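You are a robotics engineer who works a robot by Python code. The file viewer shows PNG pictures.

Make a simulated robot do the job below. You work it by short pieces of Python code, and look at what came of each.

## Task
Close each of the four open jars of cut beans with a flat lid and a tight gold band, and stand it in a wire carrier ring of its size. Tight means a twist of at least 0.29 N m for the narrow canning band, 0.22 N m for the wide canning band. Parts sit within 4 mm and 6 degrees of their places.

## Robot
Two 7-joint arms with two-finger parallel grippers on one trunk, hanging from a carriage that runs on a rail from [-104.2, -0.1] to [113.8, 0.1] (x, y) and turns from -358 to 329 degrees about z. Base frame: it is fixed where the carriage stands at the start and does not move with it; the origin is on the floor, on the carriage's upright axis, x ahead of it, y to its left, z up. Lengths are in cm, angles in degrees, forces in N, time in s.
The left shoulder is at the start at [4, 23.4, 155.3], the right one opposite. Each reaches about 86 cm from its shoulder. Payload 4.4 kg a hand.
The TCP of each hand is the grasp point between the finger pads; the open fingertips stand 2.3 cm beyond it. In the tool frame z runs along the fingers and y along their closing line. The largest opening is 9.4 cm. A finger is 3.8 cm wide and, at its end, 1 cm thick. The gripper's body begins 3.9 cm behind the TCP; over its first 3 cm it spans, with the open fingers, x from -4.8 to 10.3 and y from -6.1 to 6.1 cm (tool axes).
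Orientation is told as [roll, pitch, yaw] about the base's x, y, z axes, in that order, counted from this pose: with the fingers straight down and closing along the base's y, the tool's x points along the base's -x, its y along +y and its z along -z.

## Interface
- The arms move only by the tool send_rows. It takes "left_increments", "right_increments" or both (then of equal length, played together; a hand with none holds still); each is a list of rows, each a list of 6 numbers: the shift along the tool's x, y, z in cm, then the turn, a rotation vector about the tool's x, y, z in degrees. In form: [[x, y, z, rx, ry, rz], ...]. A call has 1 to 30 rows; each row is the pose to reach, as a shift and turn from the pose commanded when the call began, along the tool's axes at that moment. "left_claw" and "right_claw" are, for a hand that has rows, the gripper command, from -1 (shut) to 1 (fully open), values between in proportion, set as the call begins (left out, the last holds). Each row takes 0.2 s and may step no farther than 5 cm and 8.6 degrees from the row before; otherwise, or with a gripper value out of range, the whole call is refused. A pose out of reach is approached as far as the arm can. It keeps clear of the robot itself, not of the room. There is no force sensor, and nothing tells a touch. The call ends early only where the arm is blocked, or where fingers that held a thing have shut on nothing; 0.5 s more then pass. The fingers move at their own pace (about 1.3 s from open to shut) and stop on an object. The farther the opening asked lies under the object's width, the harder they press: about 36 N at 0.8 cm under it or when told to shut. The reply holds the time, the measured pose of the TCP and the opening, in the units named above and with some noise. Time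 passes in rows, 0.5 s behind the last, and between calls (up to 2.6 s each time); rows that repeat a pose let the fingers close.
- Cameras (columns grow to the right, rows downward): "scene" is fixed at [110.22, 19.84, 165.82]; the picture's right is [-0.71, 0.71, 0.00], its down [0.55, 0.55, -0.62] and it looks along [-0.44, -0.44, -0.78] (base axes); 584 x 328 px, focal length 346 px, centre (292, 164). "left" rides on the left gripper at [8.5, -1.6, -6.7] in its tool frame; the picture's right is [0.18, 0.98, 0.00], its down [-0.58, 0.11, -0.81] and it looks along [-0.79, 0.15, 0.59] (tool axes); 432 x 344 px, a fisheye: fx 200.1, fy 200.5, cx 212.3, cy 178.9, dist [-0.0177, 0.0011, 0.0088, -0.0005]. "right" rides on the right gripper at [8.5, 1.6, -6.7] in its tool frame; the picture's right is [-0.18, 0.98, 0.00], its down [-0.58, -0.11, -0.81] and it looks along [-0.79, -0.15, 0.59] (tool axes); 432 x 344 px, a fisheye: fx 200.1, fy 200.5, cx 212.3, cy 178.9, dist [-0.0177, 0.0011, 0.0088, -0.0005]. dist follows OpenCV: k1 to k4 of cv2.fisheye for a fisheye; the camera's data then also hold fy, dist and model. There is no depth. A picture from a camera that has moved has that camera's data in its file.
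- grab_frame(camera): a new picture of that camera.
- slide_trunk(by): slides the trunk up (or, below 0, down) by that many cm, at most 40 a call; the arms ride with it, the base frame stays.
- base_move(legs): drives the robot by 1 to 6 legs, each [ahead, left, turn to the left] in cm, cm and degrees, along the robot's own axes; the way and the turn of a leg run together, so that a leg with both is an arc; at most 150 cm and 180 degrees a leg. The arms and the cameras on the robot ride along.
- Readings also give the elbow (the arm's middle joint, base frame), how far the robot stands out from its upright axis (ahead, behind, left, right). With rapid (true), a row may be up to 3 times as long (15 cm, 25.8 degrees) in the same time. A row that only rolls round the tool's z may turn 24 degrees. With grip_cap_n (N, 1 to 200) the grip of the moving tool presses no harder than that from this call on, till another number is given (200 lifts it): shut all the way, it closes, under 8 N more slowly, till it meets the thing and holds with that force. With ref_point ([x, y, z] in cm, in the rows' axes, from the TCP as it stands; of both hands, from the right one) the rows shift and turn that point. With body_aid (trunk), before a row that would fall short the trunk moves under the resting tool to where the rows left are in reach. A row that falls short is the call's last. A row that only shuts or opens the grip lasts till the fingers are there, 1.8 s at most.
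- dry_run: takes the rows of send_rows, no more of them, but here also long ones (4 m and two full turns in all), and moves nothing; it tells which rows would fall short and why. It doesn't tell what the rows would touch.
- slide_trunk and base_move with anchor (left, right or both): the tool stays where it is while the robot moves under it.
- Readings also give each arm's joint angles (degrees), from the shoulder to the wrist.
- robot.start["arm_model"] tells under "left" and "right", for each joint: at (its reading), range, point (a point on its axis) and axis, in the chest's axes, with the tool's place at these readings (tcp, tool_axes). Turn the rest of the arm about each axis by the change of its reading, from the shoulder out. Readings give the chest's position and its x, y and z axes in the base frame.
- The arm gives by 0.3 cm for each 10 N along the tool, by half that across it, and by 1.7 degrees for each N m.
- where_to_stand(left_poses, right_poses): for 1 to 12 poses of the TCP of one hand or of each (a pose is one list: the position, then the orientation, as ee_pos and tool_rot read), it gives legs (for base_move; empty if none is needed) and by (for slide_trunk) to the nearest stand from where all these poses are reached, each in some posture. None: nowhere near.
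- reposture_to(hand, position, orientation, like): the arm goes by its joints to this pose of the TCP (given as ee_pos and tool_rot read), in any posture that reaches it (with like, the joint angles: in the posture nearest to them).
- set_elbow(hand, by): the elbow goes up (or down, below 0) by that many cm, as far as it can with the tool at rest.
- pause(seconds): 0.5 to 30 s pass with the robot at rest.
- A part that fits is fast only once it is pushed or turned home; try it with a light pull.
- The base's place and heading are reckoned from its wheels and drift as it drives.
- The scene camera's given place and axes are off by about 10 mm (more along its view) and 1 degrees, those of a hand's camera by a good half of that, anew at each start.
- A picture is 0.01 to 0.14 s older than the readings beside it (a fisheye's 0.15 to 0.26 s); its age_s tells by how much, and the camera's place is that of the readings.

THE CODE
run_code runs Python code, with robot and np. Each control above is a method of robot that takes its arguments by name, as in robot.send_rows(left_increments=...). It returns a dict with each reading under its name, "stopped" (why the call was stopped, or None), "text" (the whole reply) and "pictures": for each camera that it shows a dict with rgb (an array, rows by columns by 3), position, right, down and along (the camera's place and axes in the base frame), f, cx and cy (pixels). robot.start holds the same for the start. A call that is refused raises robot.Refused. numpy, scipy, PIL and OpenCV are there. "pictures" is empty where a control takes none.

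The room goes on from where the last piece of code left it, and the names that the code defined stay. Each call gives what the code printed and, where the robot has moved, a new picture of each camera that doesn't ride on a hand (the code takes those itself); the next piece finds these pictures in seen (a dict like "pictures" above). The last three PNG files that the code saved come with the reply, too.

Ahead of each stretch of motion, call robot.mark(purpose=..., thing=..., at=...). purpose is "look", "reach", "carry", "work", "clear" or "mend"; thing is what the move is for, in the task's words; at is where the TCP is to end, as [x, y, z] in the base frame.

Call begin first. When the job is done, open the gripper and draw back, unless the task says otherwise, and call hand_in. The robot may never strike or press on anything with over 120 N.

Request:
begin()

```text
The code runs in /workdir/runs/start0.
t: 0.0
left_ee_pos: [44.5, 6.1, 113.94]
left_tool_rot: [0.0, 0.0, 0.0]
left_gripper_width: 9.42
left_joint angles: [50.5, 24.4, -79.9, 98.2, 53.7, -87.8, 71.3]
left_elbow: [31.68, 36.37, 133.25]
right_ee_pos: [43.57, -34.6, 114.24]
right_tool_rot: [0.1, 0.0, 0.0]
right_gripper_width: 9.41
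right_joint angles: [8.6, 22.4, -2.0, 104.2, 24.1, -110.9, 7.7]
right_elbow: [12.13, -37.76, 121.71]
trunk travel left (down, up): [-77.0, 0.0]
robot x, y, heading: [0.2, -0.02, 0.1]
stands out: [49.3, 9.4, 43.0, 44.4]
chest position: [0.04, 0.07, 155.3]
chest axes: [[1.0, 0.0, 0.0], [0.0, 1.0, 0.0], [0.0, 0.0, 1.0]]
at 0 s; pictures: scene
```

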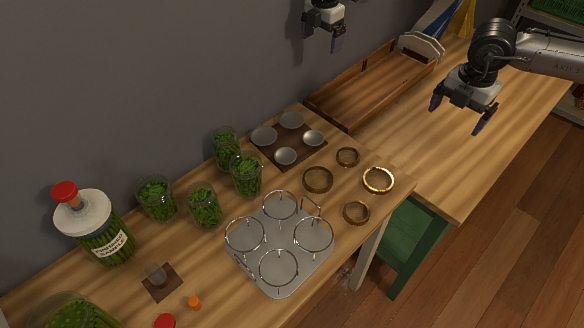

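```python
from PIL import Image
import cv2, json
print(robot.start.keys())
for k,v in robot.start.items():
    if k not in('pictures',): print(k, v)
def save(p,name,s=3):
    im=Image.fromarray(p['rgb']); im=im.resize((im.width*s,im.height*s),Image.LANCZOS); im.save(name)
P={}
for c in ['scene','left','right']:
    r=robot.grab_frame(camera=c)
    P[c]=r['pictures'][c]
    print({k:v for k,v in P[c].items() if k!='rgb'})
    save(P[c],c+'.png',3 if c=='scene' else 2)
```

```text
dict_keys(['stopped', 'text', 't', 'left_ee_pos', 'left_tool_rot', 'left_gripper_width', 'left_joint angles', 'left_elbow', 'right_ee_pos', 'right_tool_rot', 'right_gripper_width', 'right_joint angles', 'right_elbow', 'trunk travel left (down, up)', 'robot x, y, heading', 'stands out', 'chest position', 'chest axes', 'pictures', 'arm_model'])
stopped None
text t: 0.0
left_ee_pos: [44.5, 6.1, 113.94]
left_tool_rot: [0.0, 0.0, 0.0]
left_gripper_width: 9.42
left_joint angles: [50.5, 24.4, -79.9, 98.2, 53.7, -87.8, 71.3]
left_elbow: [31.68, 36.37, 133.25]
right_ee_pos: [43.57, -34.6, 114.24]
right_tool_rot: [0.1, 0.0, 0.0]
right_gripper_width: 9.41
right_joint angles: [8.6, 22.4, -2.0, 104.2, 24.1, -110.9, 7.7]
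right_elbow: [12.13, -37.76, 121.71]
trunk travel left (down, up): [-77.0, 0.0]
robot x, y, heading: [0.2, -0.02, 0.1]
stands out: [49.3, 9.4, 43.0, 44.4]
chest position: [0.04, 0.07, 155.3]
chest axes: [[1.0, 0.0, 0.0], [0.0, 1.0, 0.0], [0.0, 0.0, 1.0]]
t 0.0
left_ee_pos [44.5, 6.1, 113.94]
left_tool_rot [0.0, 0.0, 0.0]
left_gripper_width 9.42
left_joint angles [50.5, 24.4, -79.9, 98.2, 53.7, -87.8, 71.3]
left_elbow [31.68, 36.37, 133.25]
right_ee_pos [43.57, -34.6, 114.24]
right_tool_rot [0.1, 0.0, 0.0]
right_gripper_width 9.41
right_joint angles [8.6, 22.4, -2.0, 104.2, 24.1, -110.9, 7.7]
right_elbow [12.13, -37.76, 121.71]
trunk travel left (down, up) [-77.0, 0.0]
robot x, y, heading [0.2, -0.02, 0.1]
stands out [49.3, 9.4, 43.0, 44.4]
chest position [0.04, 0.07, 155.3]
chest axes [[1.0, 0.0, 0.0], [0.0, 1.0, 0.0], [0.0, 0.0, 1.0]]
arm_model {'left': {'at': [50.49, 24.39, -79.87, 98.21, 53.74, -87.77, 71.28], 'range': [[-66.0, 170.0], [-23.0, 147.0], [-147.0, 147.0], [2.0, 144.0], [-164.0, 164.0], [-115.0, 115.0], [-172.0, 172.0]], 'point': [[4.0, 16.14, 0.0], [4.0, 23.44, 0.0], [11.89, 28.08, -6.51], [31.64, 36.1, -22.08], [37.35, 27.12, -24.34], [44.45, 6.17, -25.2], [44.45, 6.17, -30.7]], 'axis': [[0.0, -1.0, 0.0], [0.6363, 0.0, 0.7715], [-0.7026, -0.413, 0.5795], [-0.5703, -0.1601, -0.8057], [-0.3208, 0.9463, 0.039], [-0.9471, -0.3211, 0.0001], [0.0001, 0.0, 1.0]], 'slides': [False, False, False, False, False, False, False], 'tcp': [44.45, 6.17, -41.4], 'tool_axes': [[-1.0, -0.0001, 0.0001], [-0.0001, 1.0, 0.0], [-0.0001, 0.0, -1.0]]}, 'right': {'at': [8.56, 22.41, -1.98, 104.25, 24.14, -110.9, 7.68], 'range': [[-66.0, 170.0], [-23.0, 147.0], [-147.0, 147.0], [2.0, 144.0], [-164.0, 164.0], [-115.0, 115.0], [-172.0, 172.0]], 'point': [[4.0, -16.14, 0.0], [4.0, -23.43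, 0.0], [5.55, -27.72, -10.27], [12.25, -37.61, -33.81], [23.07, -37.45, -32.76], [43.57, -34.68, -24.87], [43.57, -34.68, -30.37]], 'axis': [[0.0, -1.0, 0.0], [-0.9889, 0.0, -0.1488], [0.1376, -0.3813, -0.9142], [-0.0226, -0.9239, 0.3819], [0.9259, 0.1247, 0.3566], [0.1336, -0.991, -0.0002], [-0.0002, 0.0001, -1.0]], 'slides': [False, False, False, False, False, False, False], 'tcp': [43.56, -34.68, -41.07], 'tool_axes': [[-1.0, 0.0002, 0.0002], [0.0002, 1.0, 0.0001], [-0.0002, 0.0001, -1.0]]}}
{'position': array([110.22,  19.84, 165.82]), 'right': array([-0.7081,  0.7061,  0.    ]), 'down': array([ 0.5532,  0.5548, -0.6214]), 'along': array([-0.4388, -0.44  , -0.7835]), 'f': 346.5, 'cx': 292.0, 'cy': 164.0, 'age_s': 0.092}
{'position': array([ 35.99,   4.67, 120.54]), 'right': array([-1.844e-01,  9.829e-01,  4.000e-04]), 'down': array([0.5828, 0.109 , 0.8053]), 'along': array([ 0.7914,  0.1487, -0.593 ]), 'f': 200.1, 'cx': 212.3, 'cy': 178.9, 'fy': 200.5, 'dist': array([-0.0177,  0.0011,  0.0088, -0.0005]), 'model': 'fisheye', 'age_s': 0.204}
{'position': array([ 34.95, -32.99, 120.86]), 'right': array([ 0.1836,  0.983 , -0.001 ]), 'down': array([ 0.5826, -0.1081,  0.8056]), 'along': array([ 0.7918, -0.1486, -0.5925]), 'f': 200.1, 'cx': 212.3, 'cy': 178.9, 'fy': 200.5, 'dist': array([-0.0177,  0.0011,  0.0088, -0.0005]), 'model': 'fisheye', 'age_s': 0.22}
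at 0 s; pictures: scene.png, left.png, right.png
```

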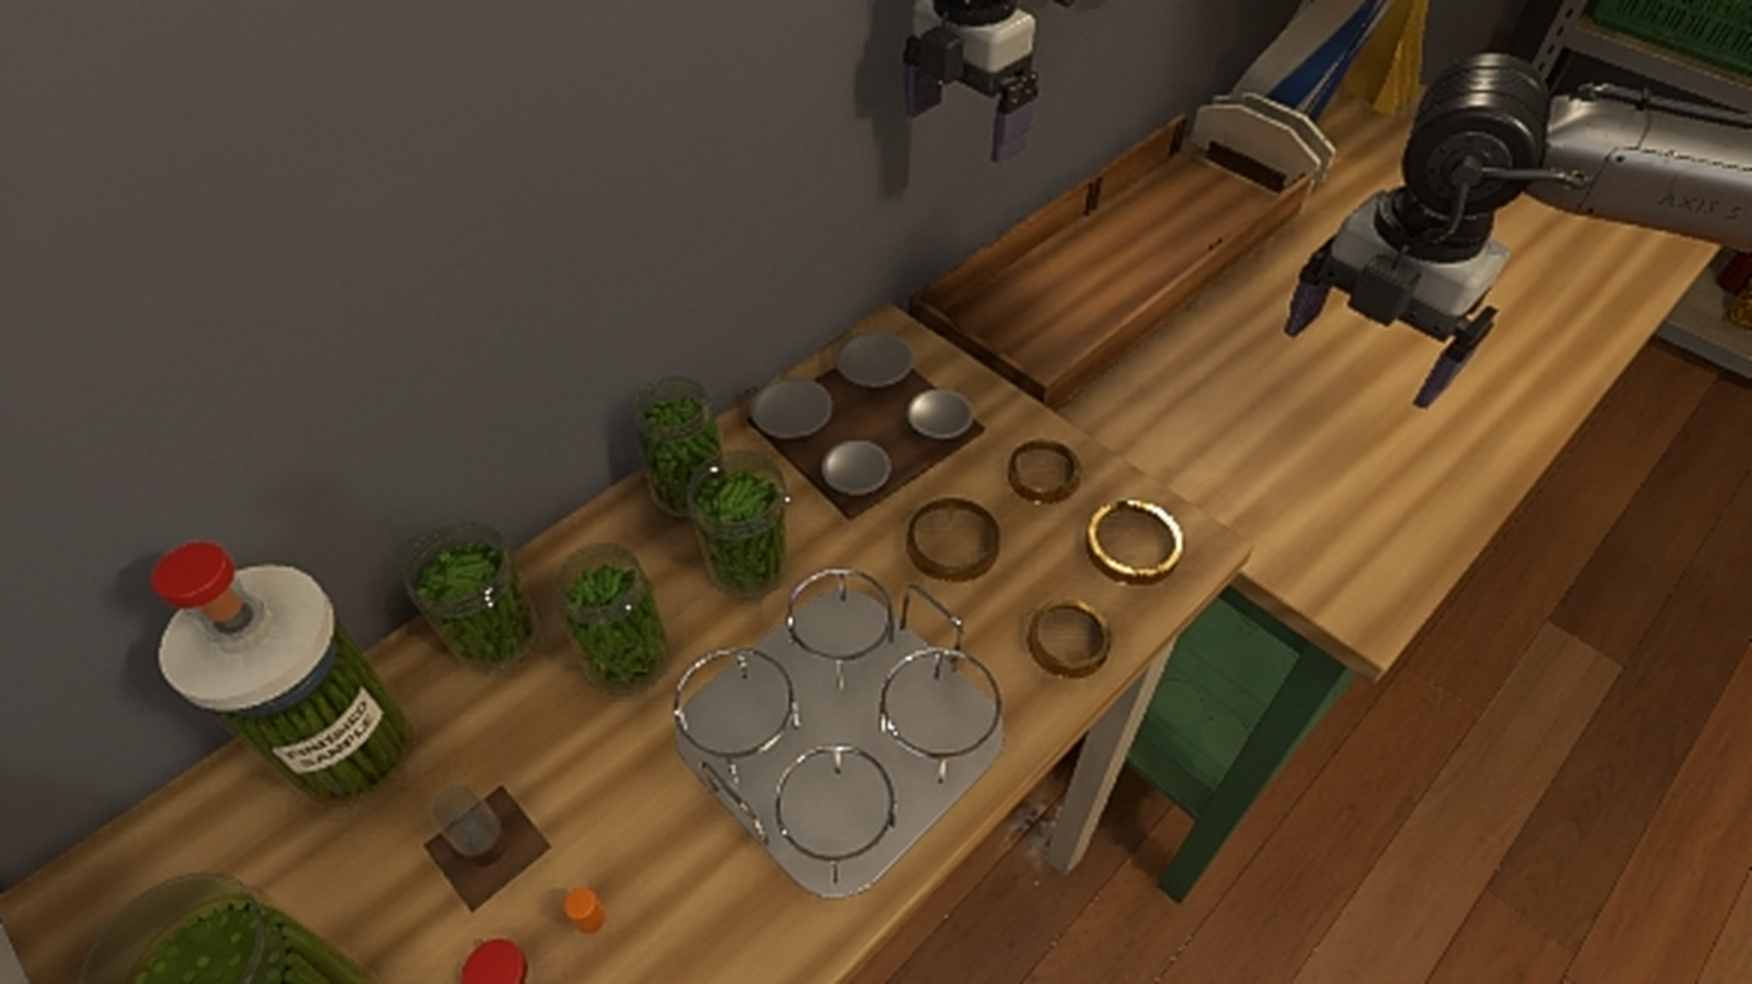

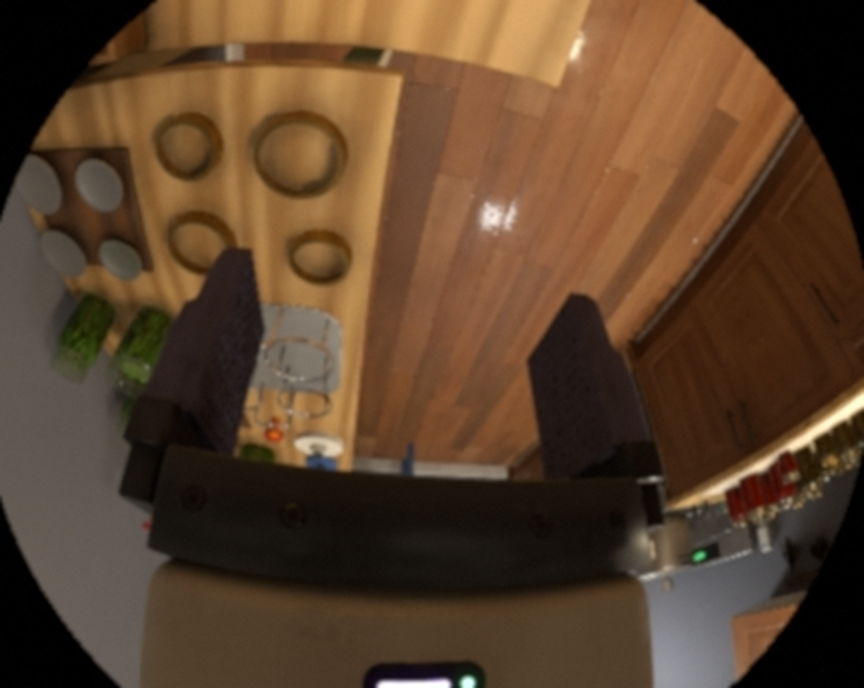

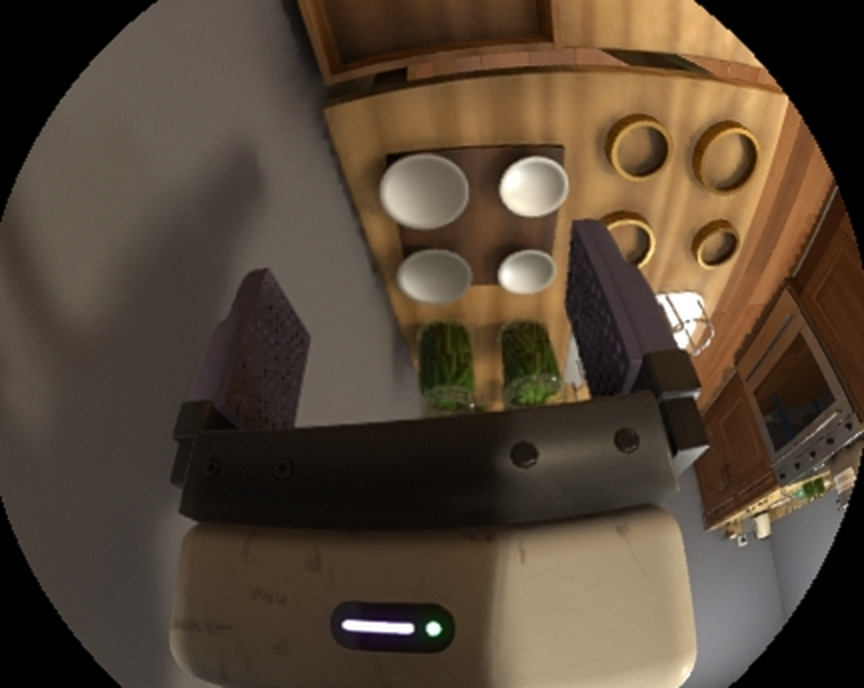

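```python
def grab(c,n=6):
    ps=[robot.grab_frame(camera=c)['pictures'][c] for _ in range(n)]
    p=dict(ps[-1]); p['rgb']=np.clip(np.mean([q['rgb'].astype(float) for q in ps],0)+.5,0,255).astype(np.uint8)
    for k in('position','right','down','along'): p[k]=np.mean([q[k] for q in ps],0)
    return p
def crop(p,box,name,s=8,grid=10,gamma=1.0):
    x0,y0,x1,y1=box
    a=p['rgb'] if isinstance(p,dict) else p
    a=(255*(a/255.)**gamma).astype(np.uint8)
    im=cv2.resize(a[y0:y1,x0:x1],None,fx=s,fy=s,interpolation=cv2.INTER_CUBIC)
    if grid:
        for x in range((x0//grid+1)*grid,x1,grid):
            X=int((x-x0+.5)*s); cv2.line(im,(X,0),(X,8),(255,255,0),1); cv2.putText(im,str(x),(X-12,20),0,.4,(255,255,0),1)
        for y in range((y0//grid+1)*grid,y1,grid):
            Y=int((y-y0+.5)*s); cv2.line(im,(0,Y),(8,Y),(255,255,0),1); cv2.putText(im,str(y),(10,Y+4),0,.4,(255,255,0),1)
    Image.fromarray(im).save(name); return im
def ray(p,u,v):
    if p.get('model')=='fisheye':
        x=(u-p['cx'])/p['f']; y=(v-p['cy'])/p['fy']; td=np.hypot(x,y); k=p['dist']; t=td
        for _ in range(20):
            t-= (t*(1+k[0]*t**2+k[1]*t**4+k[2]*t**6+k[3]*t**8)-td)/(1+3*k[0]*t**2+5*k[1]*t**4+7*k[2]*t**6+9*k[3]*t**8)
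        d=np.array([np.sin(t)*x/td,np.sin(t)*y/td,np.cos(t)])
    else: d=np.array([(u-p['cx'])/p['f'],(v-p['cy'])/p['f'],1.])
    w=d[0]*np.array(p['right'])+d[1]*np.array(p['down'])+d[2]*np.array(p['along'])
    return np.array(p['position'],float),w/np.linalg.norm(w)
def proj(p,X):
    X=np.atleast_2d(X)-p['position']; x=X@p['right']; y=X@p['down']; z=X@p['along']
    if p.get('model')=='fisheye':
        r=np.hypot(x,y)+1e-12; t=np.arctan2(r,z); k=p['dist']; td=t*(1+k[0]*t**2+k[1]*t**4+k[2]*t**6+k[3]*t**8)
        return np.c_[p['cx']+p['f']*td*x/r,p['cy']+p['fy']*td*y/r]
    return np.c_[p['cx']+p['f']*x/z,p['cy']+p['f']*y/z]
def onz(p,u,v,z):
    o,d=ray(p,u,v); return o+d*(z-o[2])/d[2]
def tri(obs):
    A=np.zeros((3,3));b=np.zeros(3);R=[ray(*o) for o in obs]
    for o,d in R: M=np.eye(3)-np.outer(d,d);A+=M;b+=M@o
    X=np.linalg.solve(A,b); return X,[np.linalg.norm(np.cross(X-o,d)) for o,d in R]
np.set_printoptions(precision=2,suppress=True,linewidth=160)
S0=grab('scene',10);L0=grab('left',8);R0=grab('right',8)
crop(S0,(200,100,410,240),'a.png',7)
crop(S0,(120,160,345,305),'b.png',7)
crop(R0,(175,40,390,220),'c.png',6)
print(robot.grab_frame(camera='scene')['text'])
```

```text
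taken
at 0 s; pictures: a.png, b.png, c.png
```

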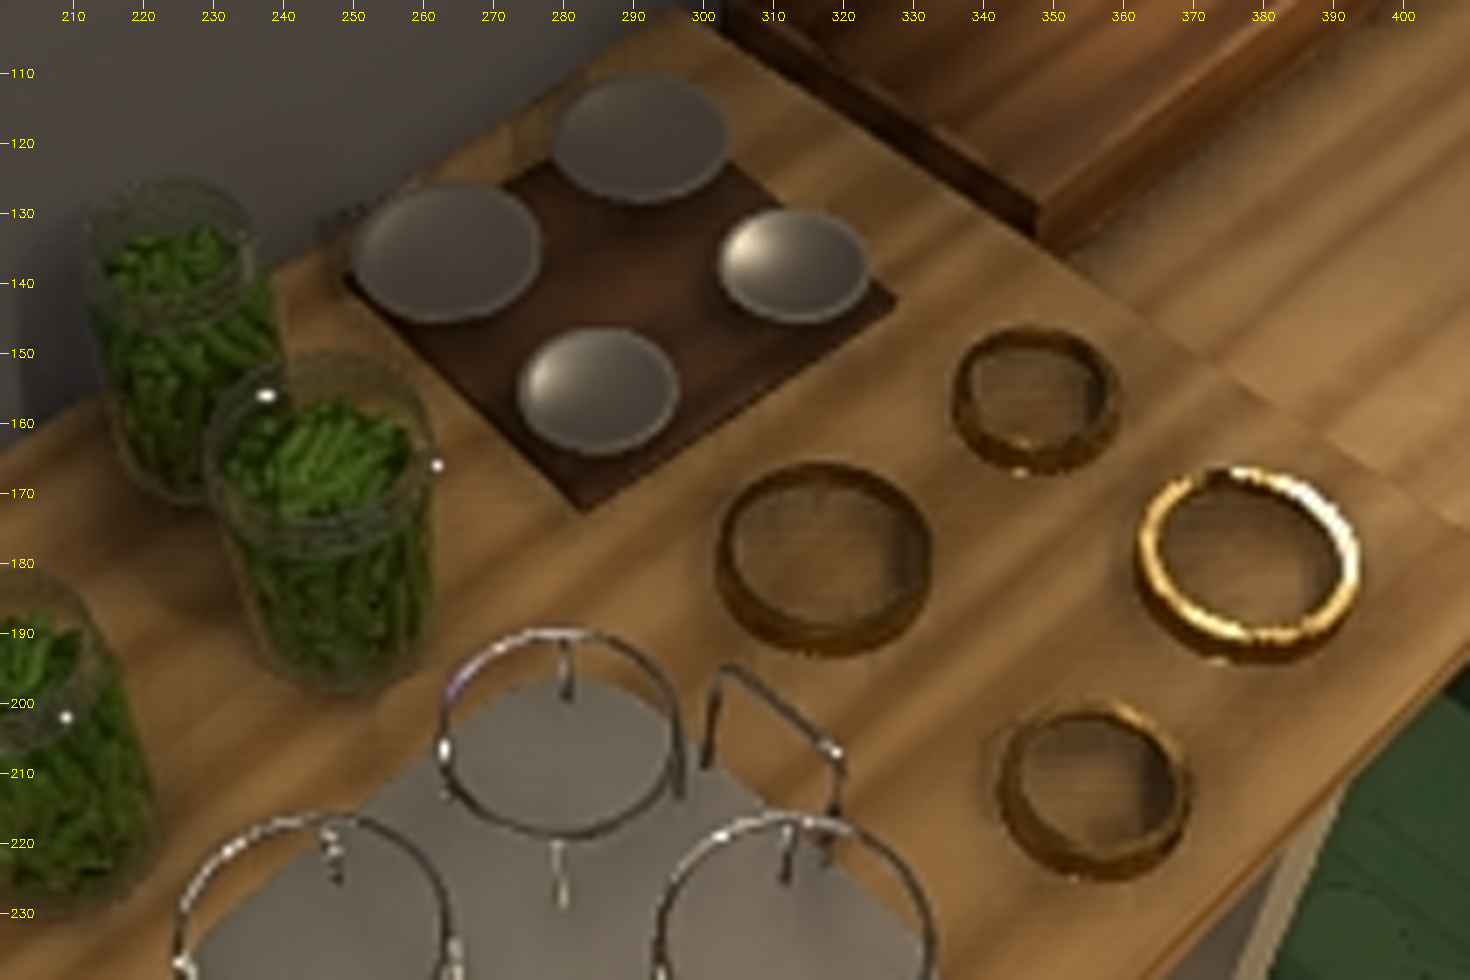

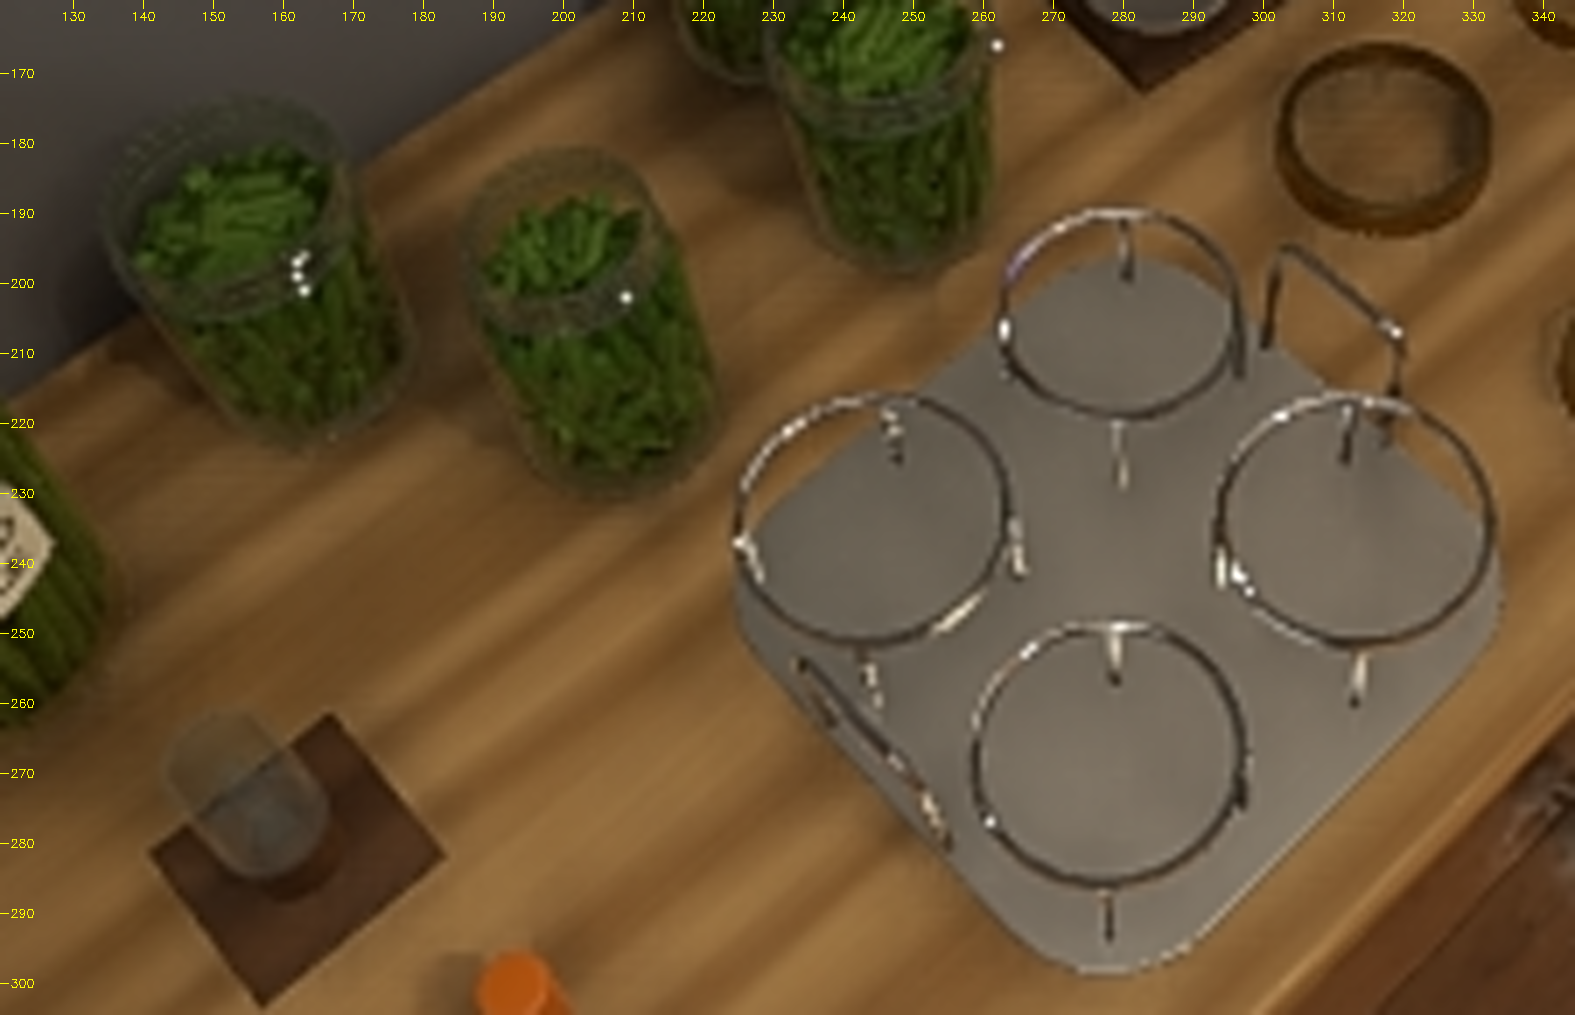

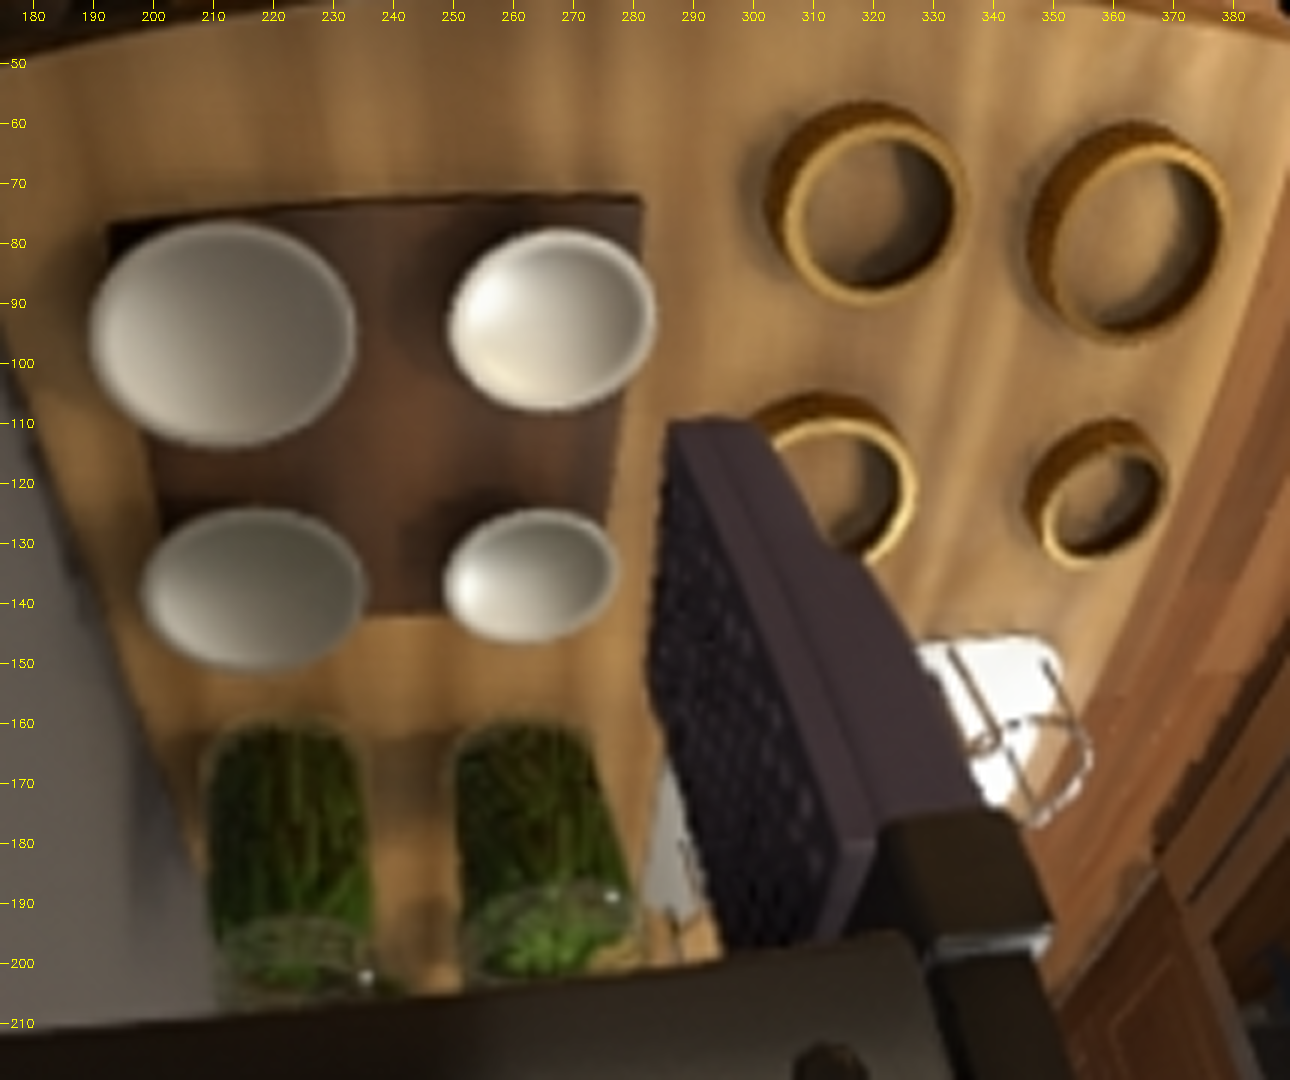

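```python
crop(L0,(0,20,215,240),'a.png',6)
pts={'lidW1':[(S0,291,119.3),(R0,211.5,95.3)],
'lidW2':[(S0,263.5,135.5),(R0,216.6,137.8)],
'lidN1':[(S0,313,137.3),(R0,266.3,92.7),(L0,49.5,92)],
'lidN2':[(S0,285,155.3),(R0,262.8,135.4),(L0,60,129)],
'matc1':[(S0,327.7,142.2),(R0,281.5,72),(L0,64,73.5)],
'matc2':[(S0,283,172.8),(L0,76,135.5)],
'bandN1':[(S0,347.5,155.5),(R0,319.8,74.8),(L0,92.5,73.5)],
'bandW1':[(S0,378,179),(R0,364.6,79.7),(L0,149,78)],
'bandN2':[(S0,356.3,211.3),(R0,358,124),(L0,159.5,129)],
'tablec':[(S0,416.5,181.5),(L0,201.5,36)]}
for k,o in pts.items():
    print(k,*tri(o))
    if len(o)==3: print('    hand only',*tri(o[1:]))
```

```text
lidW1 [ 53.71 -36.91  87.67] [np.float64(0.2953364560776039), np.float64(0.29533645607759884)]
lidW2 [ 64.69 -37.86  87.61] [np.float64(0.3200117642213298), np.float64(0.320011764221332)]
lidN1 [ 54.55 -26.67  88.16] [np.float64(0.26166472546050434), np.float64(0.46447019533039635), np.float64(0.40279063790141234)]
    hand only [ 54.18 -26.52  88.67] [np.float64(0.3331811345346548), np.float64(0.33318113453463566)]
lidN2 [ 65.5  -27.6   88.01] [np.float64(0.2713455826735559), np.float64(0.5007212889232783), np.float64(0.4215847067891358)]
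    hand only [ 64.88 -27.37  88.6 ] [np.float64(0.3193636192722514), np.float64(0.3193636192722323)]
matc1 [ 51.39 -23.16  86.07] [np.float64(0.263312748950477), np.float64(0.5178271796137427), np.float64(0.3245561614593443)]
    hand only [ 51.12 -23.    86.46] [np.float64(0.3631929844676824), np.float64(0.3631929844676892)]
matc2 [ 69.56 -24.82  86.14] [np.float64(0.33345863086767624), np.float64(0.3334586308676699)]
bandN1 [ 51.63 -15.35  86.74] [np.float64(0.2889711672449081), np.float64(0.3823843968216313), np.float64(0.36994242043486897)]
    hand only [ 51.31 -15.38  87.28] [np.float64(0.23860665052882396), np.float64(0.23860665052882146)]
bandW1 [52.34 -3.74 86.71] [np.float64(0.18634166236962735), np.float64(0.43982695634045565), np.float64(0.37728298939691374)]
    hand only [52.11 -3.84 87.1 ] [np.float64(0.35577130823680364), np.float64(0.35577130823681646)]
bandN2 [64.91 -1.51 86.59] [np.float64(0.1560489053625273), np.float64(0.30443001132350794), np.float64(0.2837107202205217)]
    hand only [64.54 -1.64 86.99] [np.float64(0.20995132781310624), np.float64(0.20995132781312686)]
tablec [44.09  4.23 84.84] [np.float64(0.11816724324877502), np.float64(0.11816724324877013)]
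at 0 s; pictures: a.png
```

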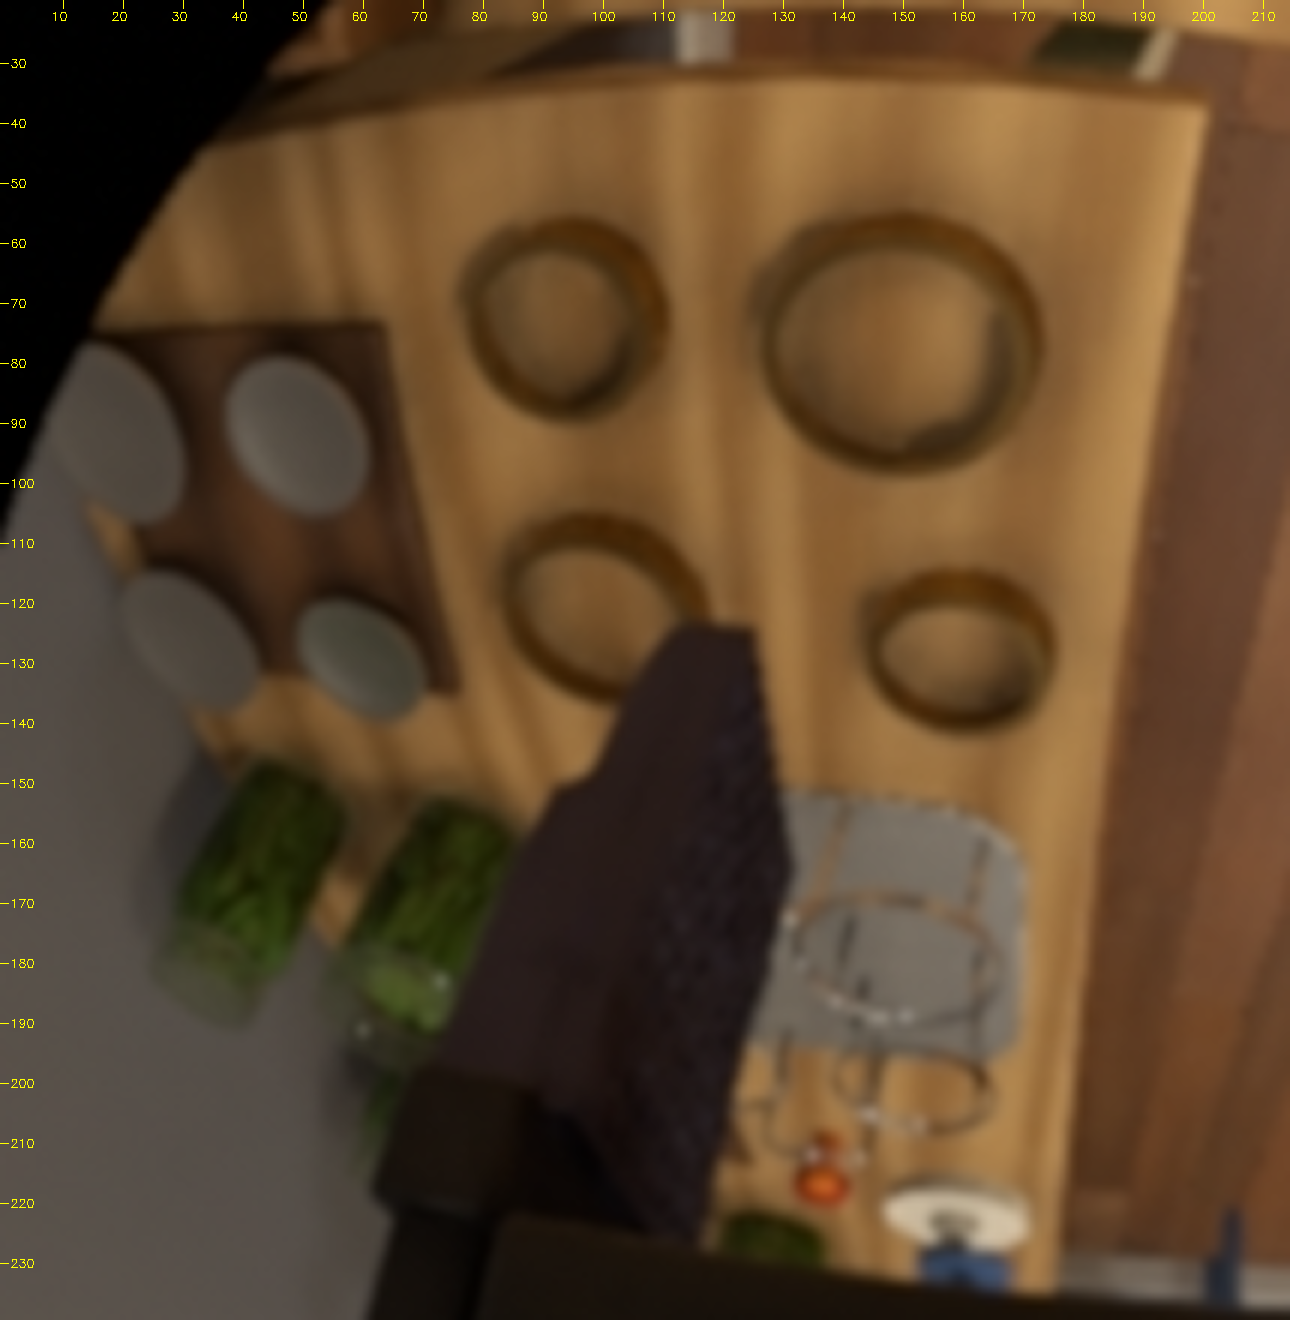

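```python
from scipy.optimize import least_squares
from scipy.spatial.transform import Rotation as Rot
def fitcirc(p,uv,z):
    X=np.array([onz(p,u,v,z)[:2] for u,v in uv])
    r=least_squares(lambda q:np.linalg.norm(X-q[:2],axis=1)-q[2],[*X.mean(0),4])
    return r.x,np.abs(r.fun).max()
def b2(l,x0=120,y0=160,s=7): return [(x0+a/s-.5,y0+b/s-.5) for a,b in l]
rings={'r1':b2([(1003,315),(1115,212),(1237,310),(1125,417),(1035,245),(1205,385)]),
'r2':b2([(738,520),(875,397),(1008,520),(870,645),(790,430),(965,605)]),
'r3':b2([(1220,520),(1345,398),(1491,520),(1360,647),(1280,416),(1450,612)]),
'r4':b2([(974,750),(1115,626),(1245,750),(1108,886),(1028,652),(1205,848)])}
for k,v in rings.items(): print(k,fitcirc(S0,v,89.5))
legs={'r1':b2([(1128,281),(1239,378),(1124,489),(1007,380)]),'r2':b2([(899,463),(1019,577),(879,708),(762,583)]),'r3':b2([(1346,462),(1355,705),(1221,587)]),'r4':b2([(1116,683),(1243,808),(1109,940)])}
for k,v in legs.items(): print(k,fitcirc(S0,v,85.6))
tops={'D':b2([(103,215),(240,97),(355,195),(215,318),(140,135),(320,275)]),'C':b2([(462,235),(565,147),(664,225),(560,318),(490,180),(640,285)]),
'B':b2([(207,445),(320,348),(430,435),(315,545),(240,378),(400,510)],200,100),'A':b2([(85,245),(170,177),(252,240),(165,315),(110,197),(230,290)],200,100)}
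bots={'D':b2([(232,425),(300,452),(370,425),(412,355)]),'C':b2([(535,465),(610,500),(690,465),(720,400)]),'B':b2([(262,660),(345,697),(410,668),(435,610)],200,100)}
for k,v in tops.items():
    for z in (96.5,97.5,98.5): print(k,z,fitcirc(S0,v,z))
for k,v in bots.items(): print(k,fitcirc(S0,v,85.5))
print('table back edge',onz(S0,297,102,85.3),onz(S0,0,297,85.3),onz(S0,200,162,85.3))
print('front',onz(S0,416.5,181.5,85.3),onz(S0,280,326,85.3))
print('sample',onz(S0,113,245,85.3),'weight',onz(S0,160,281,85.3),'orange',onz(S0,196,305,85.3),'red',onz(S0,165,322,88))
crop(S0,(415,5,584,150),'a.png',8,gamma=.6)
crop(S0,(280,0,380,70),'b.png',10,gamma=.6)
```

```text
r1 (array([ 79.03, -15.98,   4.37]), np.float64(0.07093661741783386))
r2 (array([ 90.83, -16.  ,   4.71]), np.float64(0.035741711834687884))
r3 (array([79.04, -4.19,  4.71]), np.float64(0.0548912177342773))
r4 (array([90.83, -4.12,  4.4 ]), np.float64(0.040297165755613484))
r1 (array([ 79.52, -15.48,   4.45]), np.float64(0.05648723595183913))
r2 (array([ 91.05, -15.44,   4.66]), np.float64(0.07317934691080374))
r3 (array([79.3 , -3.83,  4.7 ]), np.float64(3.552713678800501e-13))
r4 (array([91.1 , -3.87,  4.4 ]), np.float64(1.1013412404281553e-13))
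D 96.5 (array([100.66, -37.59,   4.58]), np.float64(0.33402295266802984))
D 97.5 (array([100.8 , -36.76,   4.52]), np.float64(0.32920438706386346))
D 98.5 (array([100.94, -35.93,   4.45]), np.float64(0.3243858214135571))
C 96.5 (array([ 93.16, -28.49,   3.53]), np.float64(0.12681334668309763))
C 97.5 (array([ 93.4 , -27.8 ,   3.48]), np.float64(0.12498395626267778))
C 98.5 (array([ 93.65, -27.1 ,   3.43]), np.float64(0.12315456573946726))
B 96.5 (array([ 79.65, -27.87,   4.38]), np.float64(0.31735245847790683))
B 97.5 (array([ 80.09, -27.18,   4.31]), np.float64(0.31277437887566917))
B 98.5 (array([ 80.54, -26.49,   4.25]), np.float64(0.30819629941188653))
A 96.5 (array([ 77.37, -39.67,   3.54]), np.float64(0.296349197934656))
A 97.5 (array([ 77.84, -38.82,   3.49]), np.float64(0.29207410820526514))
A 98.5 (array([ 78.32, -37.96,   3.43]), np.float64(0.28779901877345004))
D (array([100.82, -37.65,   3.57]), np.float64(0.018033583919420337))
C (array([ 93.71, -27.89,   3.65]), np.float64(0.02185850622973673))
B (array([ 79.93, -27.76,   3.65]), np.float64(0.027448579072565593))
table back edge [ 44.59 -43.53  85.3 ] [139.39 -44.93  85.3 ] [ 84.   -45.27  85.3 ]
front [44.48  4.2  85.3 ] [98.55  4.47 85.3 ]
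sample [115.1  -38.69  85.3 ] weight [111.66 -22.45  85.3 ] orange [108.86 -12.    85.3 ] red [115.54 -12.68  88.  ]
at 0 s; pictures: a.png, b.png
```

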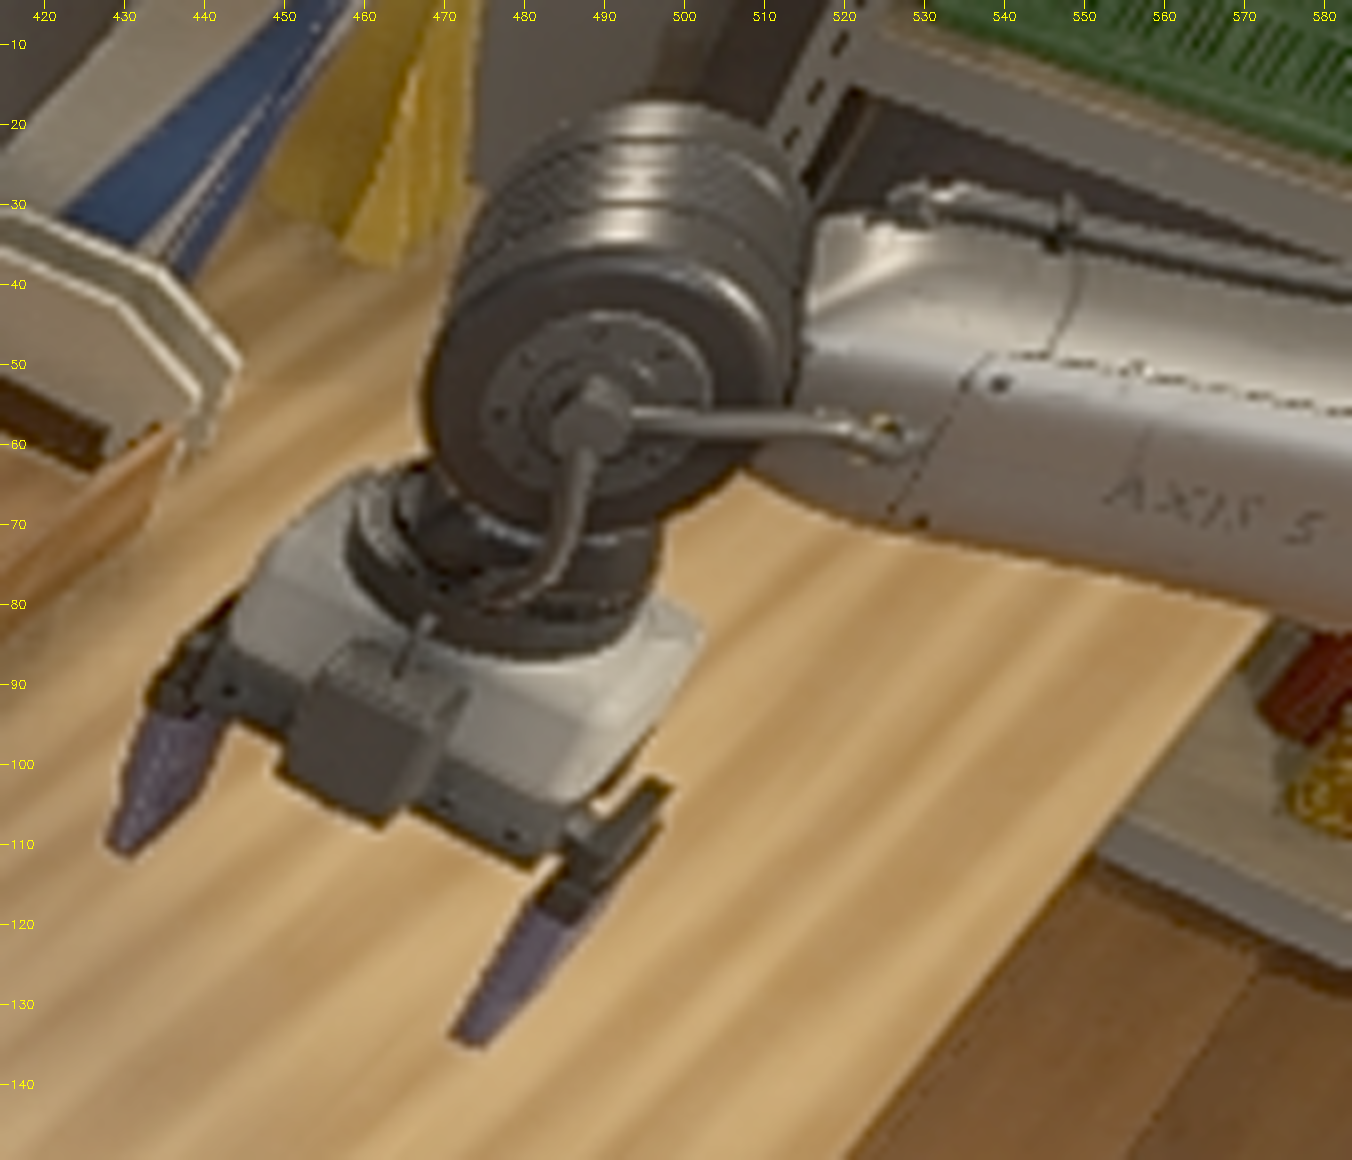

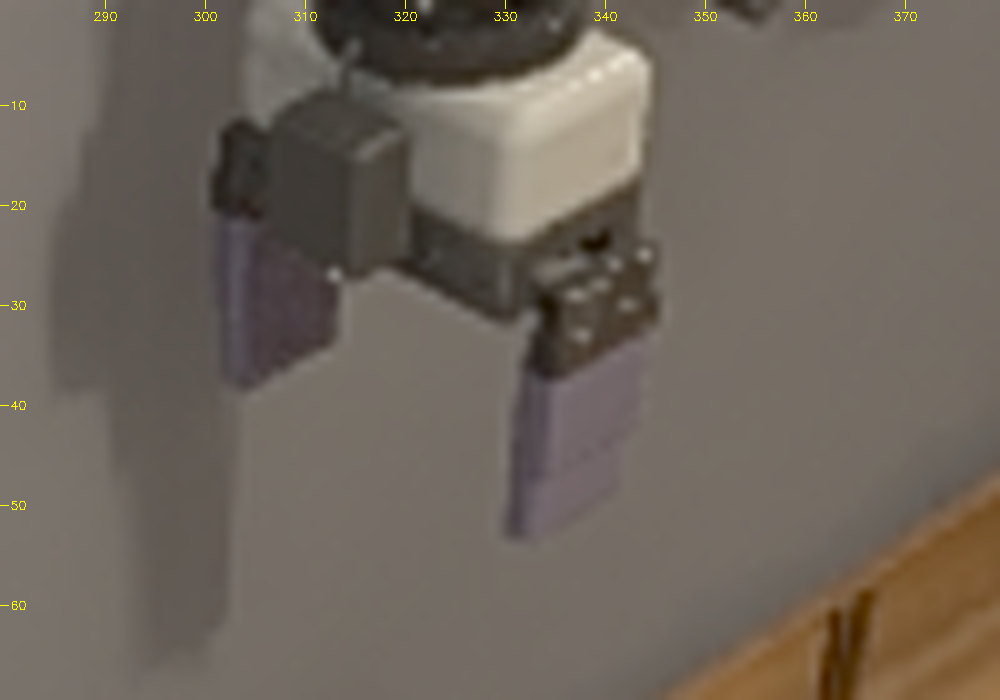

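```python
RB=np.diag([-1.,1,-1])
def RT(rpy): return Rot.from_euler('xyz',rpy,degrees=True).as_matrix()@RB
def rpy(R): return Rot.from_matrix(R@RB).as_euler('xyz',degrees=True)
def Rz(a): return Rot.from_euler('z',a,degrees=True).as_matrix()
AM=robot.start['arm_model']
def fk(h,q):
    m=AM[h];R=np.eye(3);t=np.zeros(3);pts=[]
    for i in range(7):
        p=np.array(m['point'][i]);a=np.array(m['axis'][i]);a=a/np.linalg.norm(a)
        pts.append(R@p+t)
        Q=cv2.Rodrigues(a*np.radians(q[i]-m['at'][i]))[0]
        t=t+R@(p-Q@p);R=R@Q
    return R@np.array(m['tcp'])+t,R@np.array(m['tool_axes']).T,np.array(pts)
def ik(h,p,R,q0,qn=None,w=0.002):
    rg=np.array(AM[h]['range']); qn=np.array(q0 if qn is None else qn,float)
    def f(q):
        P_,R_,_=fk(h,q); return np.r_[P_-p,20*cv2.Rodrigues(R_@R.T)[0].ravel(),w*(q-qn)]
    r=least_squares(f,np.clip(q0,rg[:,0]+.1,rg[:,1]-.1),bounds=(rg[:,0],rg[:,1]))
    return r.x,np.abs(r.fun[:6]).max()
r=robot.dry_run(right_increments=[[18,15,0,0,0,0]])
print(r)
print(robot.where_to_stand(right_poses=[[52,-4,88,0,0,-90],[54,-37,90,0,0,-90],[101,-37,98,0,0,-90],[91,-4,112,0,0,-90]]))
ps=np.array([np.r_[(p:=robot.grab_frame(camera='right')['pictures']['right'])['position'],np.degrees(p['right'])] for _ in range(6)]);print(ps)
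print(robot.grab_frame(camera='right').keys())
```

```text
{'stopped': None, 'text': 'every row is in reach', 'every row is in reach': '', 'pictures': {}}
{'stopped': None, 'text': 'legs: [[45.05, 0.06, 0.0]]\nby: -20.0', 'legs': [[45.05, 0.06, 0.0]], 'by': -20.0, 'pictures': {}}
[[ 34.95 -32.99 120.86  10.52  56.32  -0.06]
 [ 34.95 -32.99 120.86  10.52  56.32  -0.06]
 [ 34.95 -32.99 120.86  10.52  56.32  -0.06]
 [ 34.95 -32.99 120.86  10.52  56.32  -0.06]
 [ 34.95 -32.99 120.86  10.52  56.32  -0.06]
 [ 34.95 -32.99 120.86  10.52  56.32  -0.06]]
dict_keys(['stopped', 'text', 'taken', 'pictures'])
at 0 s; pictures: scene
```

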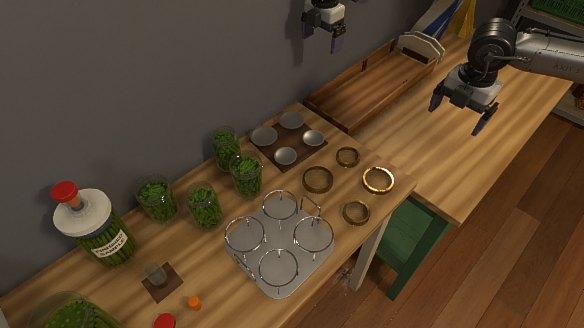

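```python
T={'bW1':(52,-3.7,88),'bN2':(65,-1.5,88),'bN1':(51.6,-15.4,88),'lW1':(53.7,-37,90),'lN2':(65.5,-27.6,90),'A':(77.7,-39,99),'D':(100.7,-37.5,99),'Dup':(100.7,-37.5,113),'Bup':(80,-27.6,113),'r4up':(91,-4,113),'r3up':(79,-4,113),'r4':(91,-4,99),'st':(100,-18,112)}
def toch(st,p,R):
    Q=Rz(st[1]); return Q.T@(np.array(p,float)-[st[0],0,st[2]]),Q.T@R
def frch(st,p): return (Rz(st[1])@np.array(p).T).T+[st[0],0,st[2]]
def side(az,tilt=0,camdown=True):
    z=np.array([np.cos(np.radians(az))*np.cos(np.radians(tilt)),np.sin(np.radians(az))*np.cos(np.radians(tilt)),-np.sin(np.radians(tilt))])
    x=np.array([0,0,-1. if camdown else 1.]);x-=z*(x@z);x/=np.linalg.norm(x)
    return np.c_[x,np.cross(z,x),z]
for st in [(85,-90,155.3),(80,-75,153),(85,-105,153)]:
    print('STAND',st)
    for k,p in T.items():
        pc,Rc=toch(st,p,RT([0,0,-90]))
        q,e=ik('right',pc,Rc,[8,22,-2,90,24,-90,8])
        print(' ',k,q.round(0),round(e,2),frch(st,fk('right',q)[2][3]).round(0))
    for az in (180,200,220,240):
      for q7 in (-90,90):
        pc,Rc=toch(st,(101,-18,104),side(az))
        q,e=ik('left',pc,Rc,[-20,22,-2,90,0,0,q7])
        print('  L',az,q.round(0),round(e,2),frch(st,fk('left',q)[2][3]).round(0))
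```

```text
STAND (85, -90, 155.3)
  bW1 [-45.  17.  -2.  95.  14. -50.   5.] 0.0 [ 51.  19. 128.]
  bN2 [-46.   8. -14.  97.  -6. -51.  20.] 0.0 [ 57.  20. 127.]
  bN1 [-30.  19.  -5.  92.  16. -60.   6.] 0.0 [ 50.  11. 123.]
  lW1 [ -0.  16. -10.  74.  16. -72.   5.] 0.0 [ 52.  -7. 119.]
  lN2 [-13.   9. -17.  88.   5. -73.  18.] 0.0 [ 57.   1. 118.]
  A [  4.  -1. -26.  86.   1. -90.  26.] 0.0 [ 64. -10. 118.]
  D [ 16. -23. -39.  54.  -7. -81.  45.] 0.0 [ 78. -15. 124.]
  Dup [  14.  -23.  -41.   80.   -7. -106.   44.] 0.0 [ 78. -15. 123.]
  Bup [   2.   11.  -46.  122.   10. -115.   50.] 0.0 [ 57.  -8. 118.]
  r4up [ -35.   -2.  -63.  123.  -32. -104.   49.] 0.0 [ 66.  16. 124.]
  r3up [-44.  10. -48. 138. -26. -99.  39.] 0.0 [ 57.  20. 127.]
  r4 [-34.  -3. -51. 100. -28. -80.  50.] 0.0 [ 66.  15. 123.]
  st [ -13.  -17.  -57.  102.  -21. -108.   49.] 0.0 [ 75.   2. 121.]
  L 180 [ -27.   13.   -0.   90.  103.  -89. -117.] 0.0 [117.  10. 121.]
  L 180 [-17.  39. -37.  90. -44.  62.  48.] 0.0 [131.   2. 126.]
  L 200 [ -9.  49. -63.  94.   3.  44.   9.] 0.0 [135.  -1. 129.]
  L 200 [-28.  34. -27.  94. -38.  51.  40.] 0.0 [128.   9. 126.]
  L 220 [-23.  42. -49.  96.  16.  41.  -6.] 0.0 [132.   6. 128.]
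  L 220 [-38.  23. -16.  96. -33.  45.  32.] 0.0 [122.  15. 126.]
  L 240 [-35.  31. -36.  97.  25.  41. -19.] 0.0 [126.  13. 127.]
  L 240 [-44.   8.  -7.  97. -30.  42.  24.] 0.0 [113.  20. 126.]
STAND (80, -75, 153)
  bW1 [-55.   5.   2. 101.   7. -46.  13.] 0.0 [ 48.  17. 129.]
  bN2 [-53.  -2. -12. 100. -14. -49.  30.] 0.0 [ 53.  18. 128.]
  bN1 [-43.  11.   3. 101.  11. -59.  14.] 0.0 [ 46.  10. 124.]
  lW1 [-14.  17.  -0.  89.  17. -75.  15.] 0.0 [ 46.  -7. 117.]
  lN2 [-22.   7. -11.  99.   2. -76.  27.] 0.0 [ 52.  -0. 117.]
  A [ -1.   1. -19.  96.   0. -95.  34.] 0.0 [ 59. -12. 115.]
  D [ 15. -21. -29.  63. -10. -86.  50.] 0.0 [ 76. -17. 120.]
  Dup [  16.  -22.  -32.   85.  -10. -110.   49.] 0.0 [ 76. -17. 121.]
  Bup [  11.   21.  -54.  128.   23. -115.   80.] 0.0 [ 50. -21. 118.]
  r4up [ -32.  -10.  -63.  120.  -35. -108.   61.] 0.0 [ 62.  10. 121.]
  r3up [ -45.    3.  -53.  137.  -34. -102.   52.] 0.0 [ 52.  15. 125.]
  r4 [-33.  -9. -51.  99. -30. -84.  62.] 0.0 [ 62.  10. 121.]
  st [  -9.  -21.  -51.  102.  -22. -111.   58.] 0.0 [ 73.  -2. 119.]
  L 180 [ -16.   17.   -7.   88.  102.  -98. -109.] 0.0 [112.  11. 118.]
  L 180 [ -3.  40. -44.  88. -49.  72.  58.] 0.0 [125.   7. 123.]
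  L 200 [ -24.   12.    0.   93.  104.  -85. -111.] 0.0 [108.  16. 118.]
  L 200 [-15.  39. -35.  93. -43.  57.  52.] 0.0 [124.  13. 123.]
  L 220 [ -6.  49. -61.  98.   9.  39.   9.] 0.0 [129.  10. 126.]
  L 220 [-26.  33. -26.  98. -37.  45.  45.] 0.0 [119.  18. 123.]
  L 240 [-22.  41. -46. 101.  23.  34.  -9.] 0.0 [124.  17. 125.]
  L 240 [-35.  21. -16. 101. -34.  37.  36.] 0.0 [111.  23. 123.]
STAND (85, -105, 153)
  bW1 [-36.  24. -12. 100.  14. -60.   2.] 0.0 [ 52.  23. 123.]
  bN2 [-39.  16. -23. 102.  -4. -61.  15.] 0.0 [ 58.  24. 123.]
  bN1 [-19.  21. -15.  93.  15. -69.   2.] 0.0 [ 52.  14. 119.]
  lW1 [ 12.  12. -25.  68.  16. -75.   4.] 0.0 [ 53.  -6. 117.]
  lN2 [ -5.   6. -28.  86.   3. -79.  12.] 0.0 [ 59.   3. 116.]
  A [ 10.  -8. -35.  78.  -1. -92.  21.] 0.0 [ 66.  -9. 117.]
  D [ 36. -23. -90.  48.  38. -73.  63.] 0.63 [ 73. -21. 126.]
  Dup [  32.  -23.  -70.   71.   23. -102.   60.] 0.0 [ 73. -20. 125.]
  Bup [  19.    9.  -64.  116.   23. -115.   57.] 0.0 [ 55. -10. 118.]
  r4up [ -31.   -1.  -70.  124.  -32. -110.   40.] 0.0 [ 70.  19. 121.]
  r3up [ -36.   11.  -56.  140.  -24. -108.   30.] 0.0 [ 62.  23. 122.]
  r4 [-33.  -0. -58. 103. -27. -85.  40.] 0.0 [ 69.  20. 121.]
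  st [ -12.  -20.  -66.   99.  -20. -111.   44.] 0.0 [ 78.   4. 119.]
  L 180 [-15.  56. -60.  98.  -2.  49.  11.] 0.0 [136. -13. 130.]
  L 180 [-36.  40. -23.  98. -37.  57.  39.] 0.0 [133.  -1. 127.]
  L 200 [-29.  50. -48. 100.  13.  46.  -4.] 0.0 [136.  -7. 130.]
  L 200 [-45.  29. -13. 100. -32.  51.  33.] 0.0 [129.   6. 128.]
  L 220 [-41.  40. -35. 101.  23.  46. -16.] 0.0 [133.   1. 129.]
  L 220 [-51.  14.  -4. 101. -29.  47.  27.] 0.0 [122.  13. 128.]
  L 240 [-48.  25. -25. 101.  28.  47. -24.] 0.0 [127.   9. 128.]
  L 240 [-54.  -2.   3. 101. -27.  46.  21.] 0.0 [113.  18. 128.]
at 0 s; pictures: none, as the robot has not moved
```

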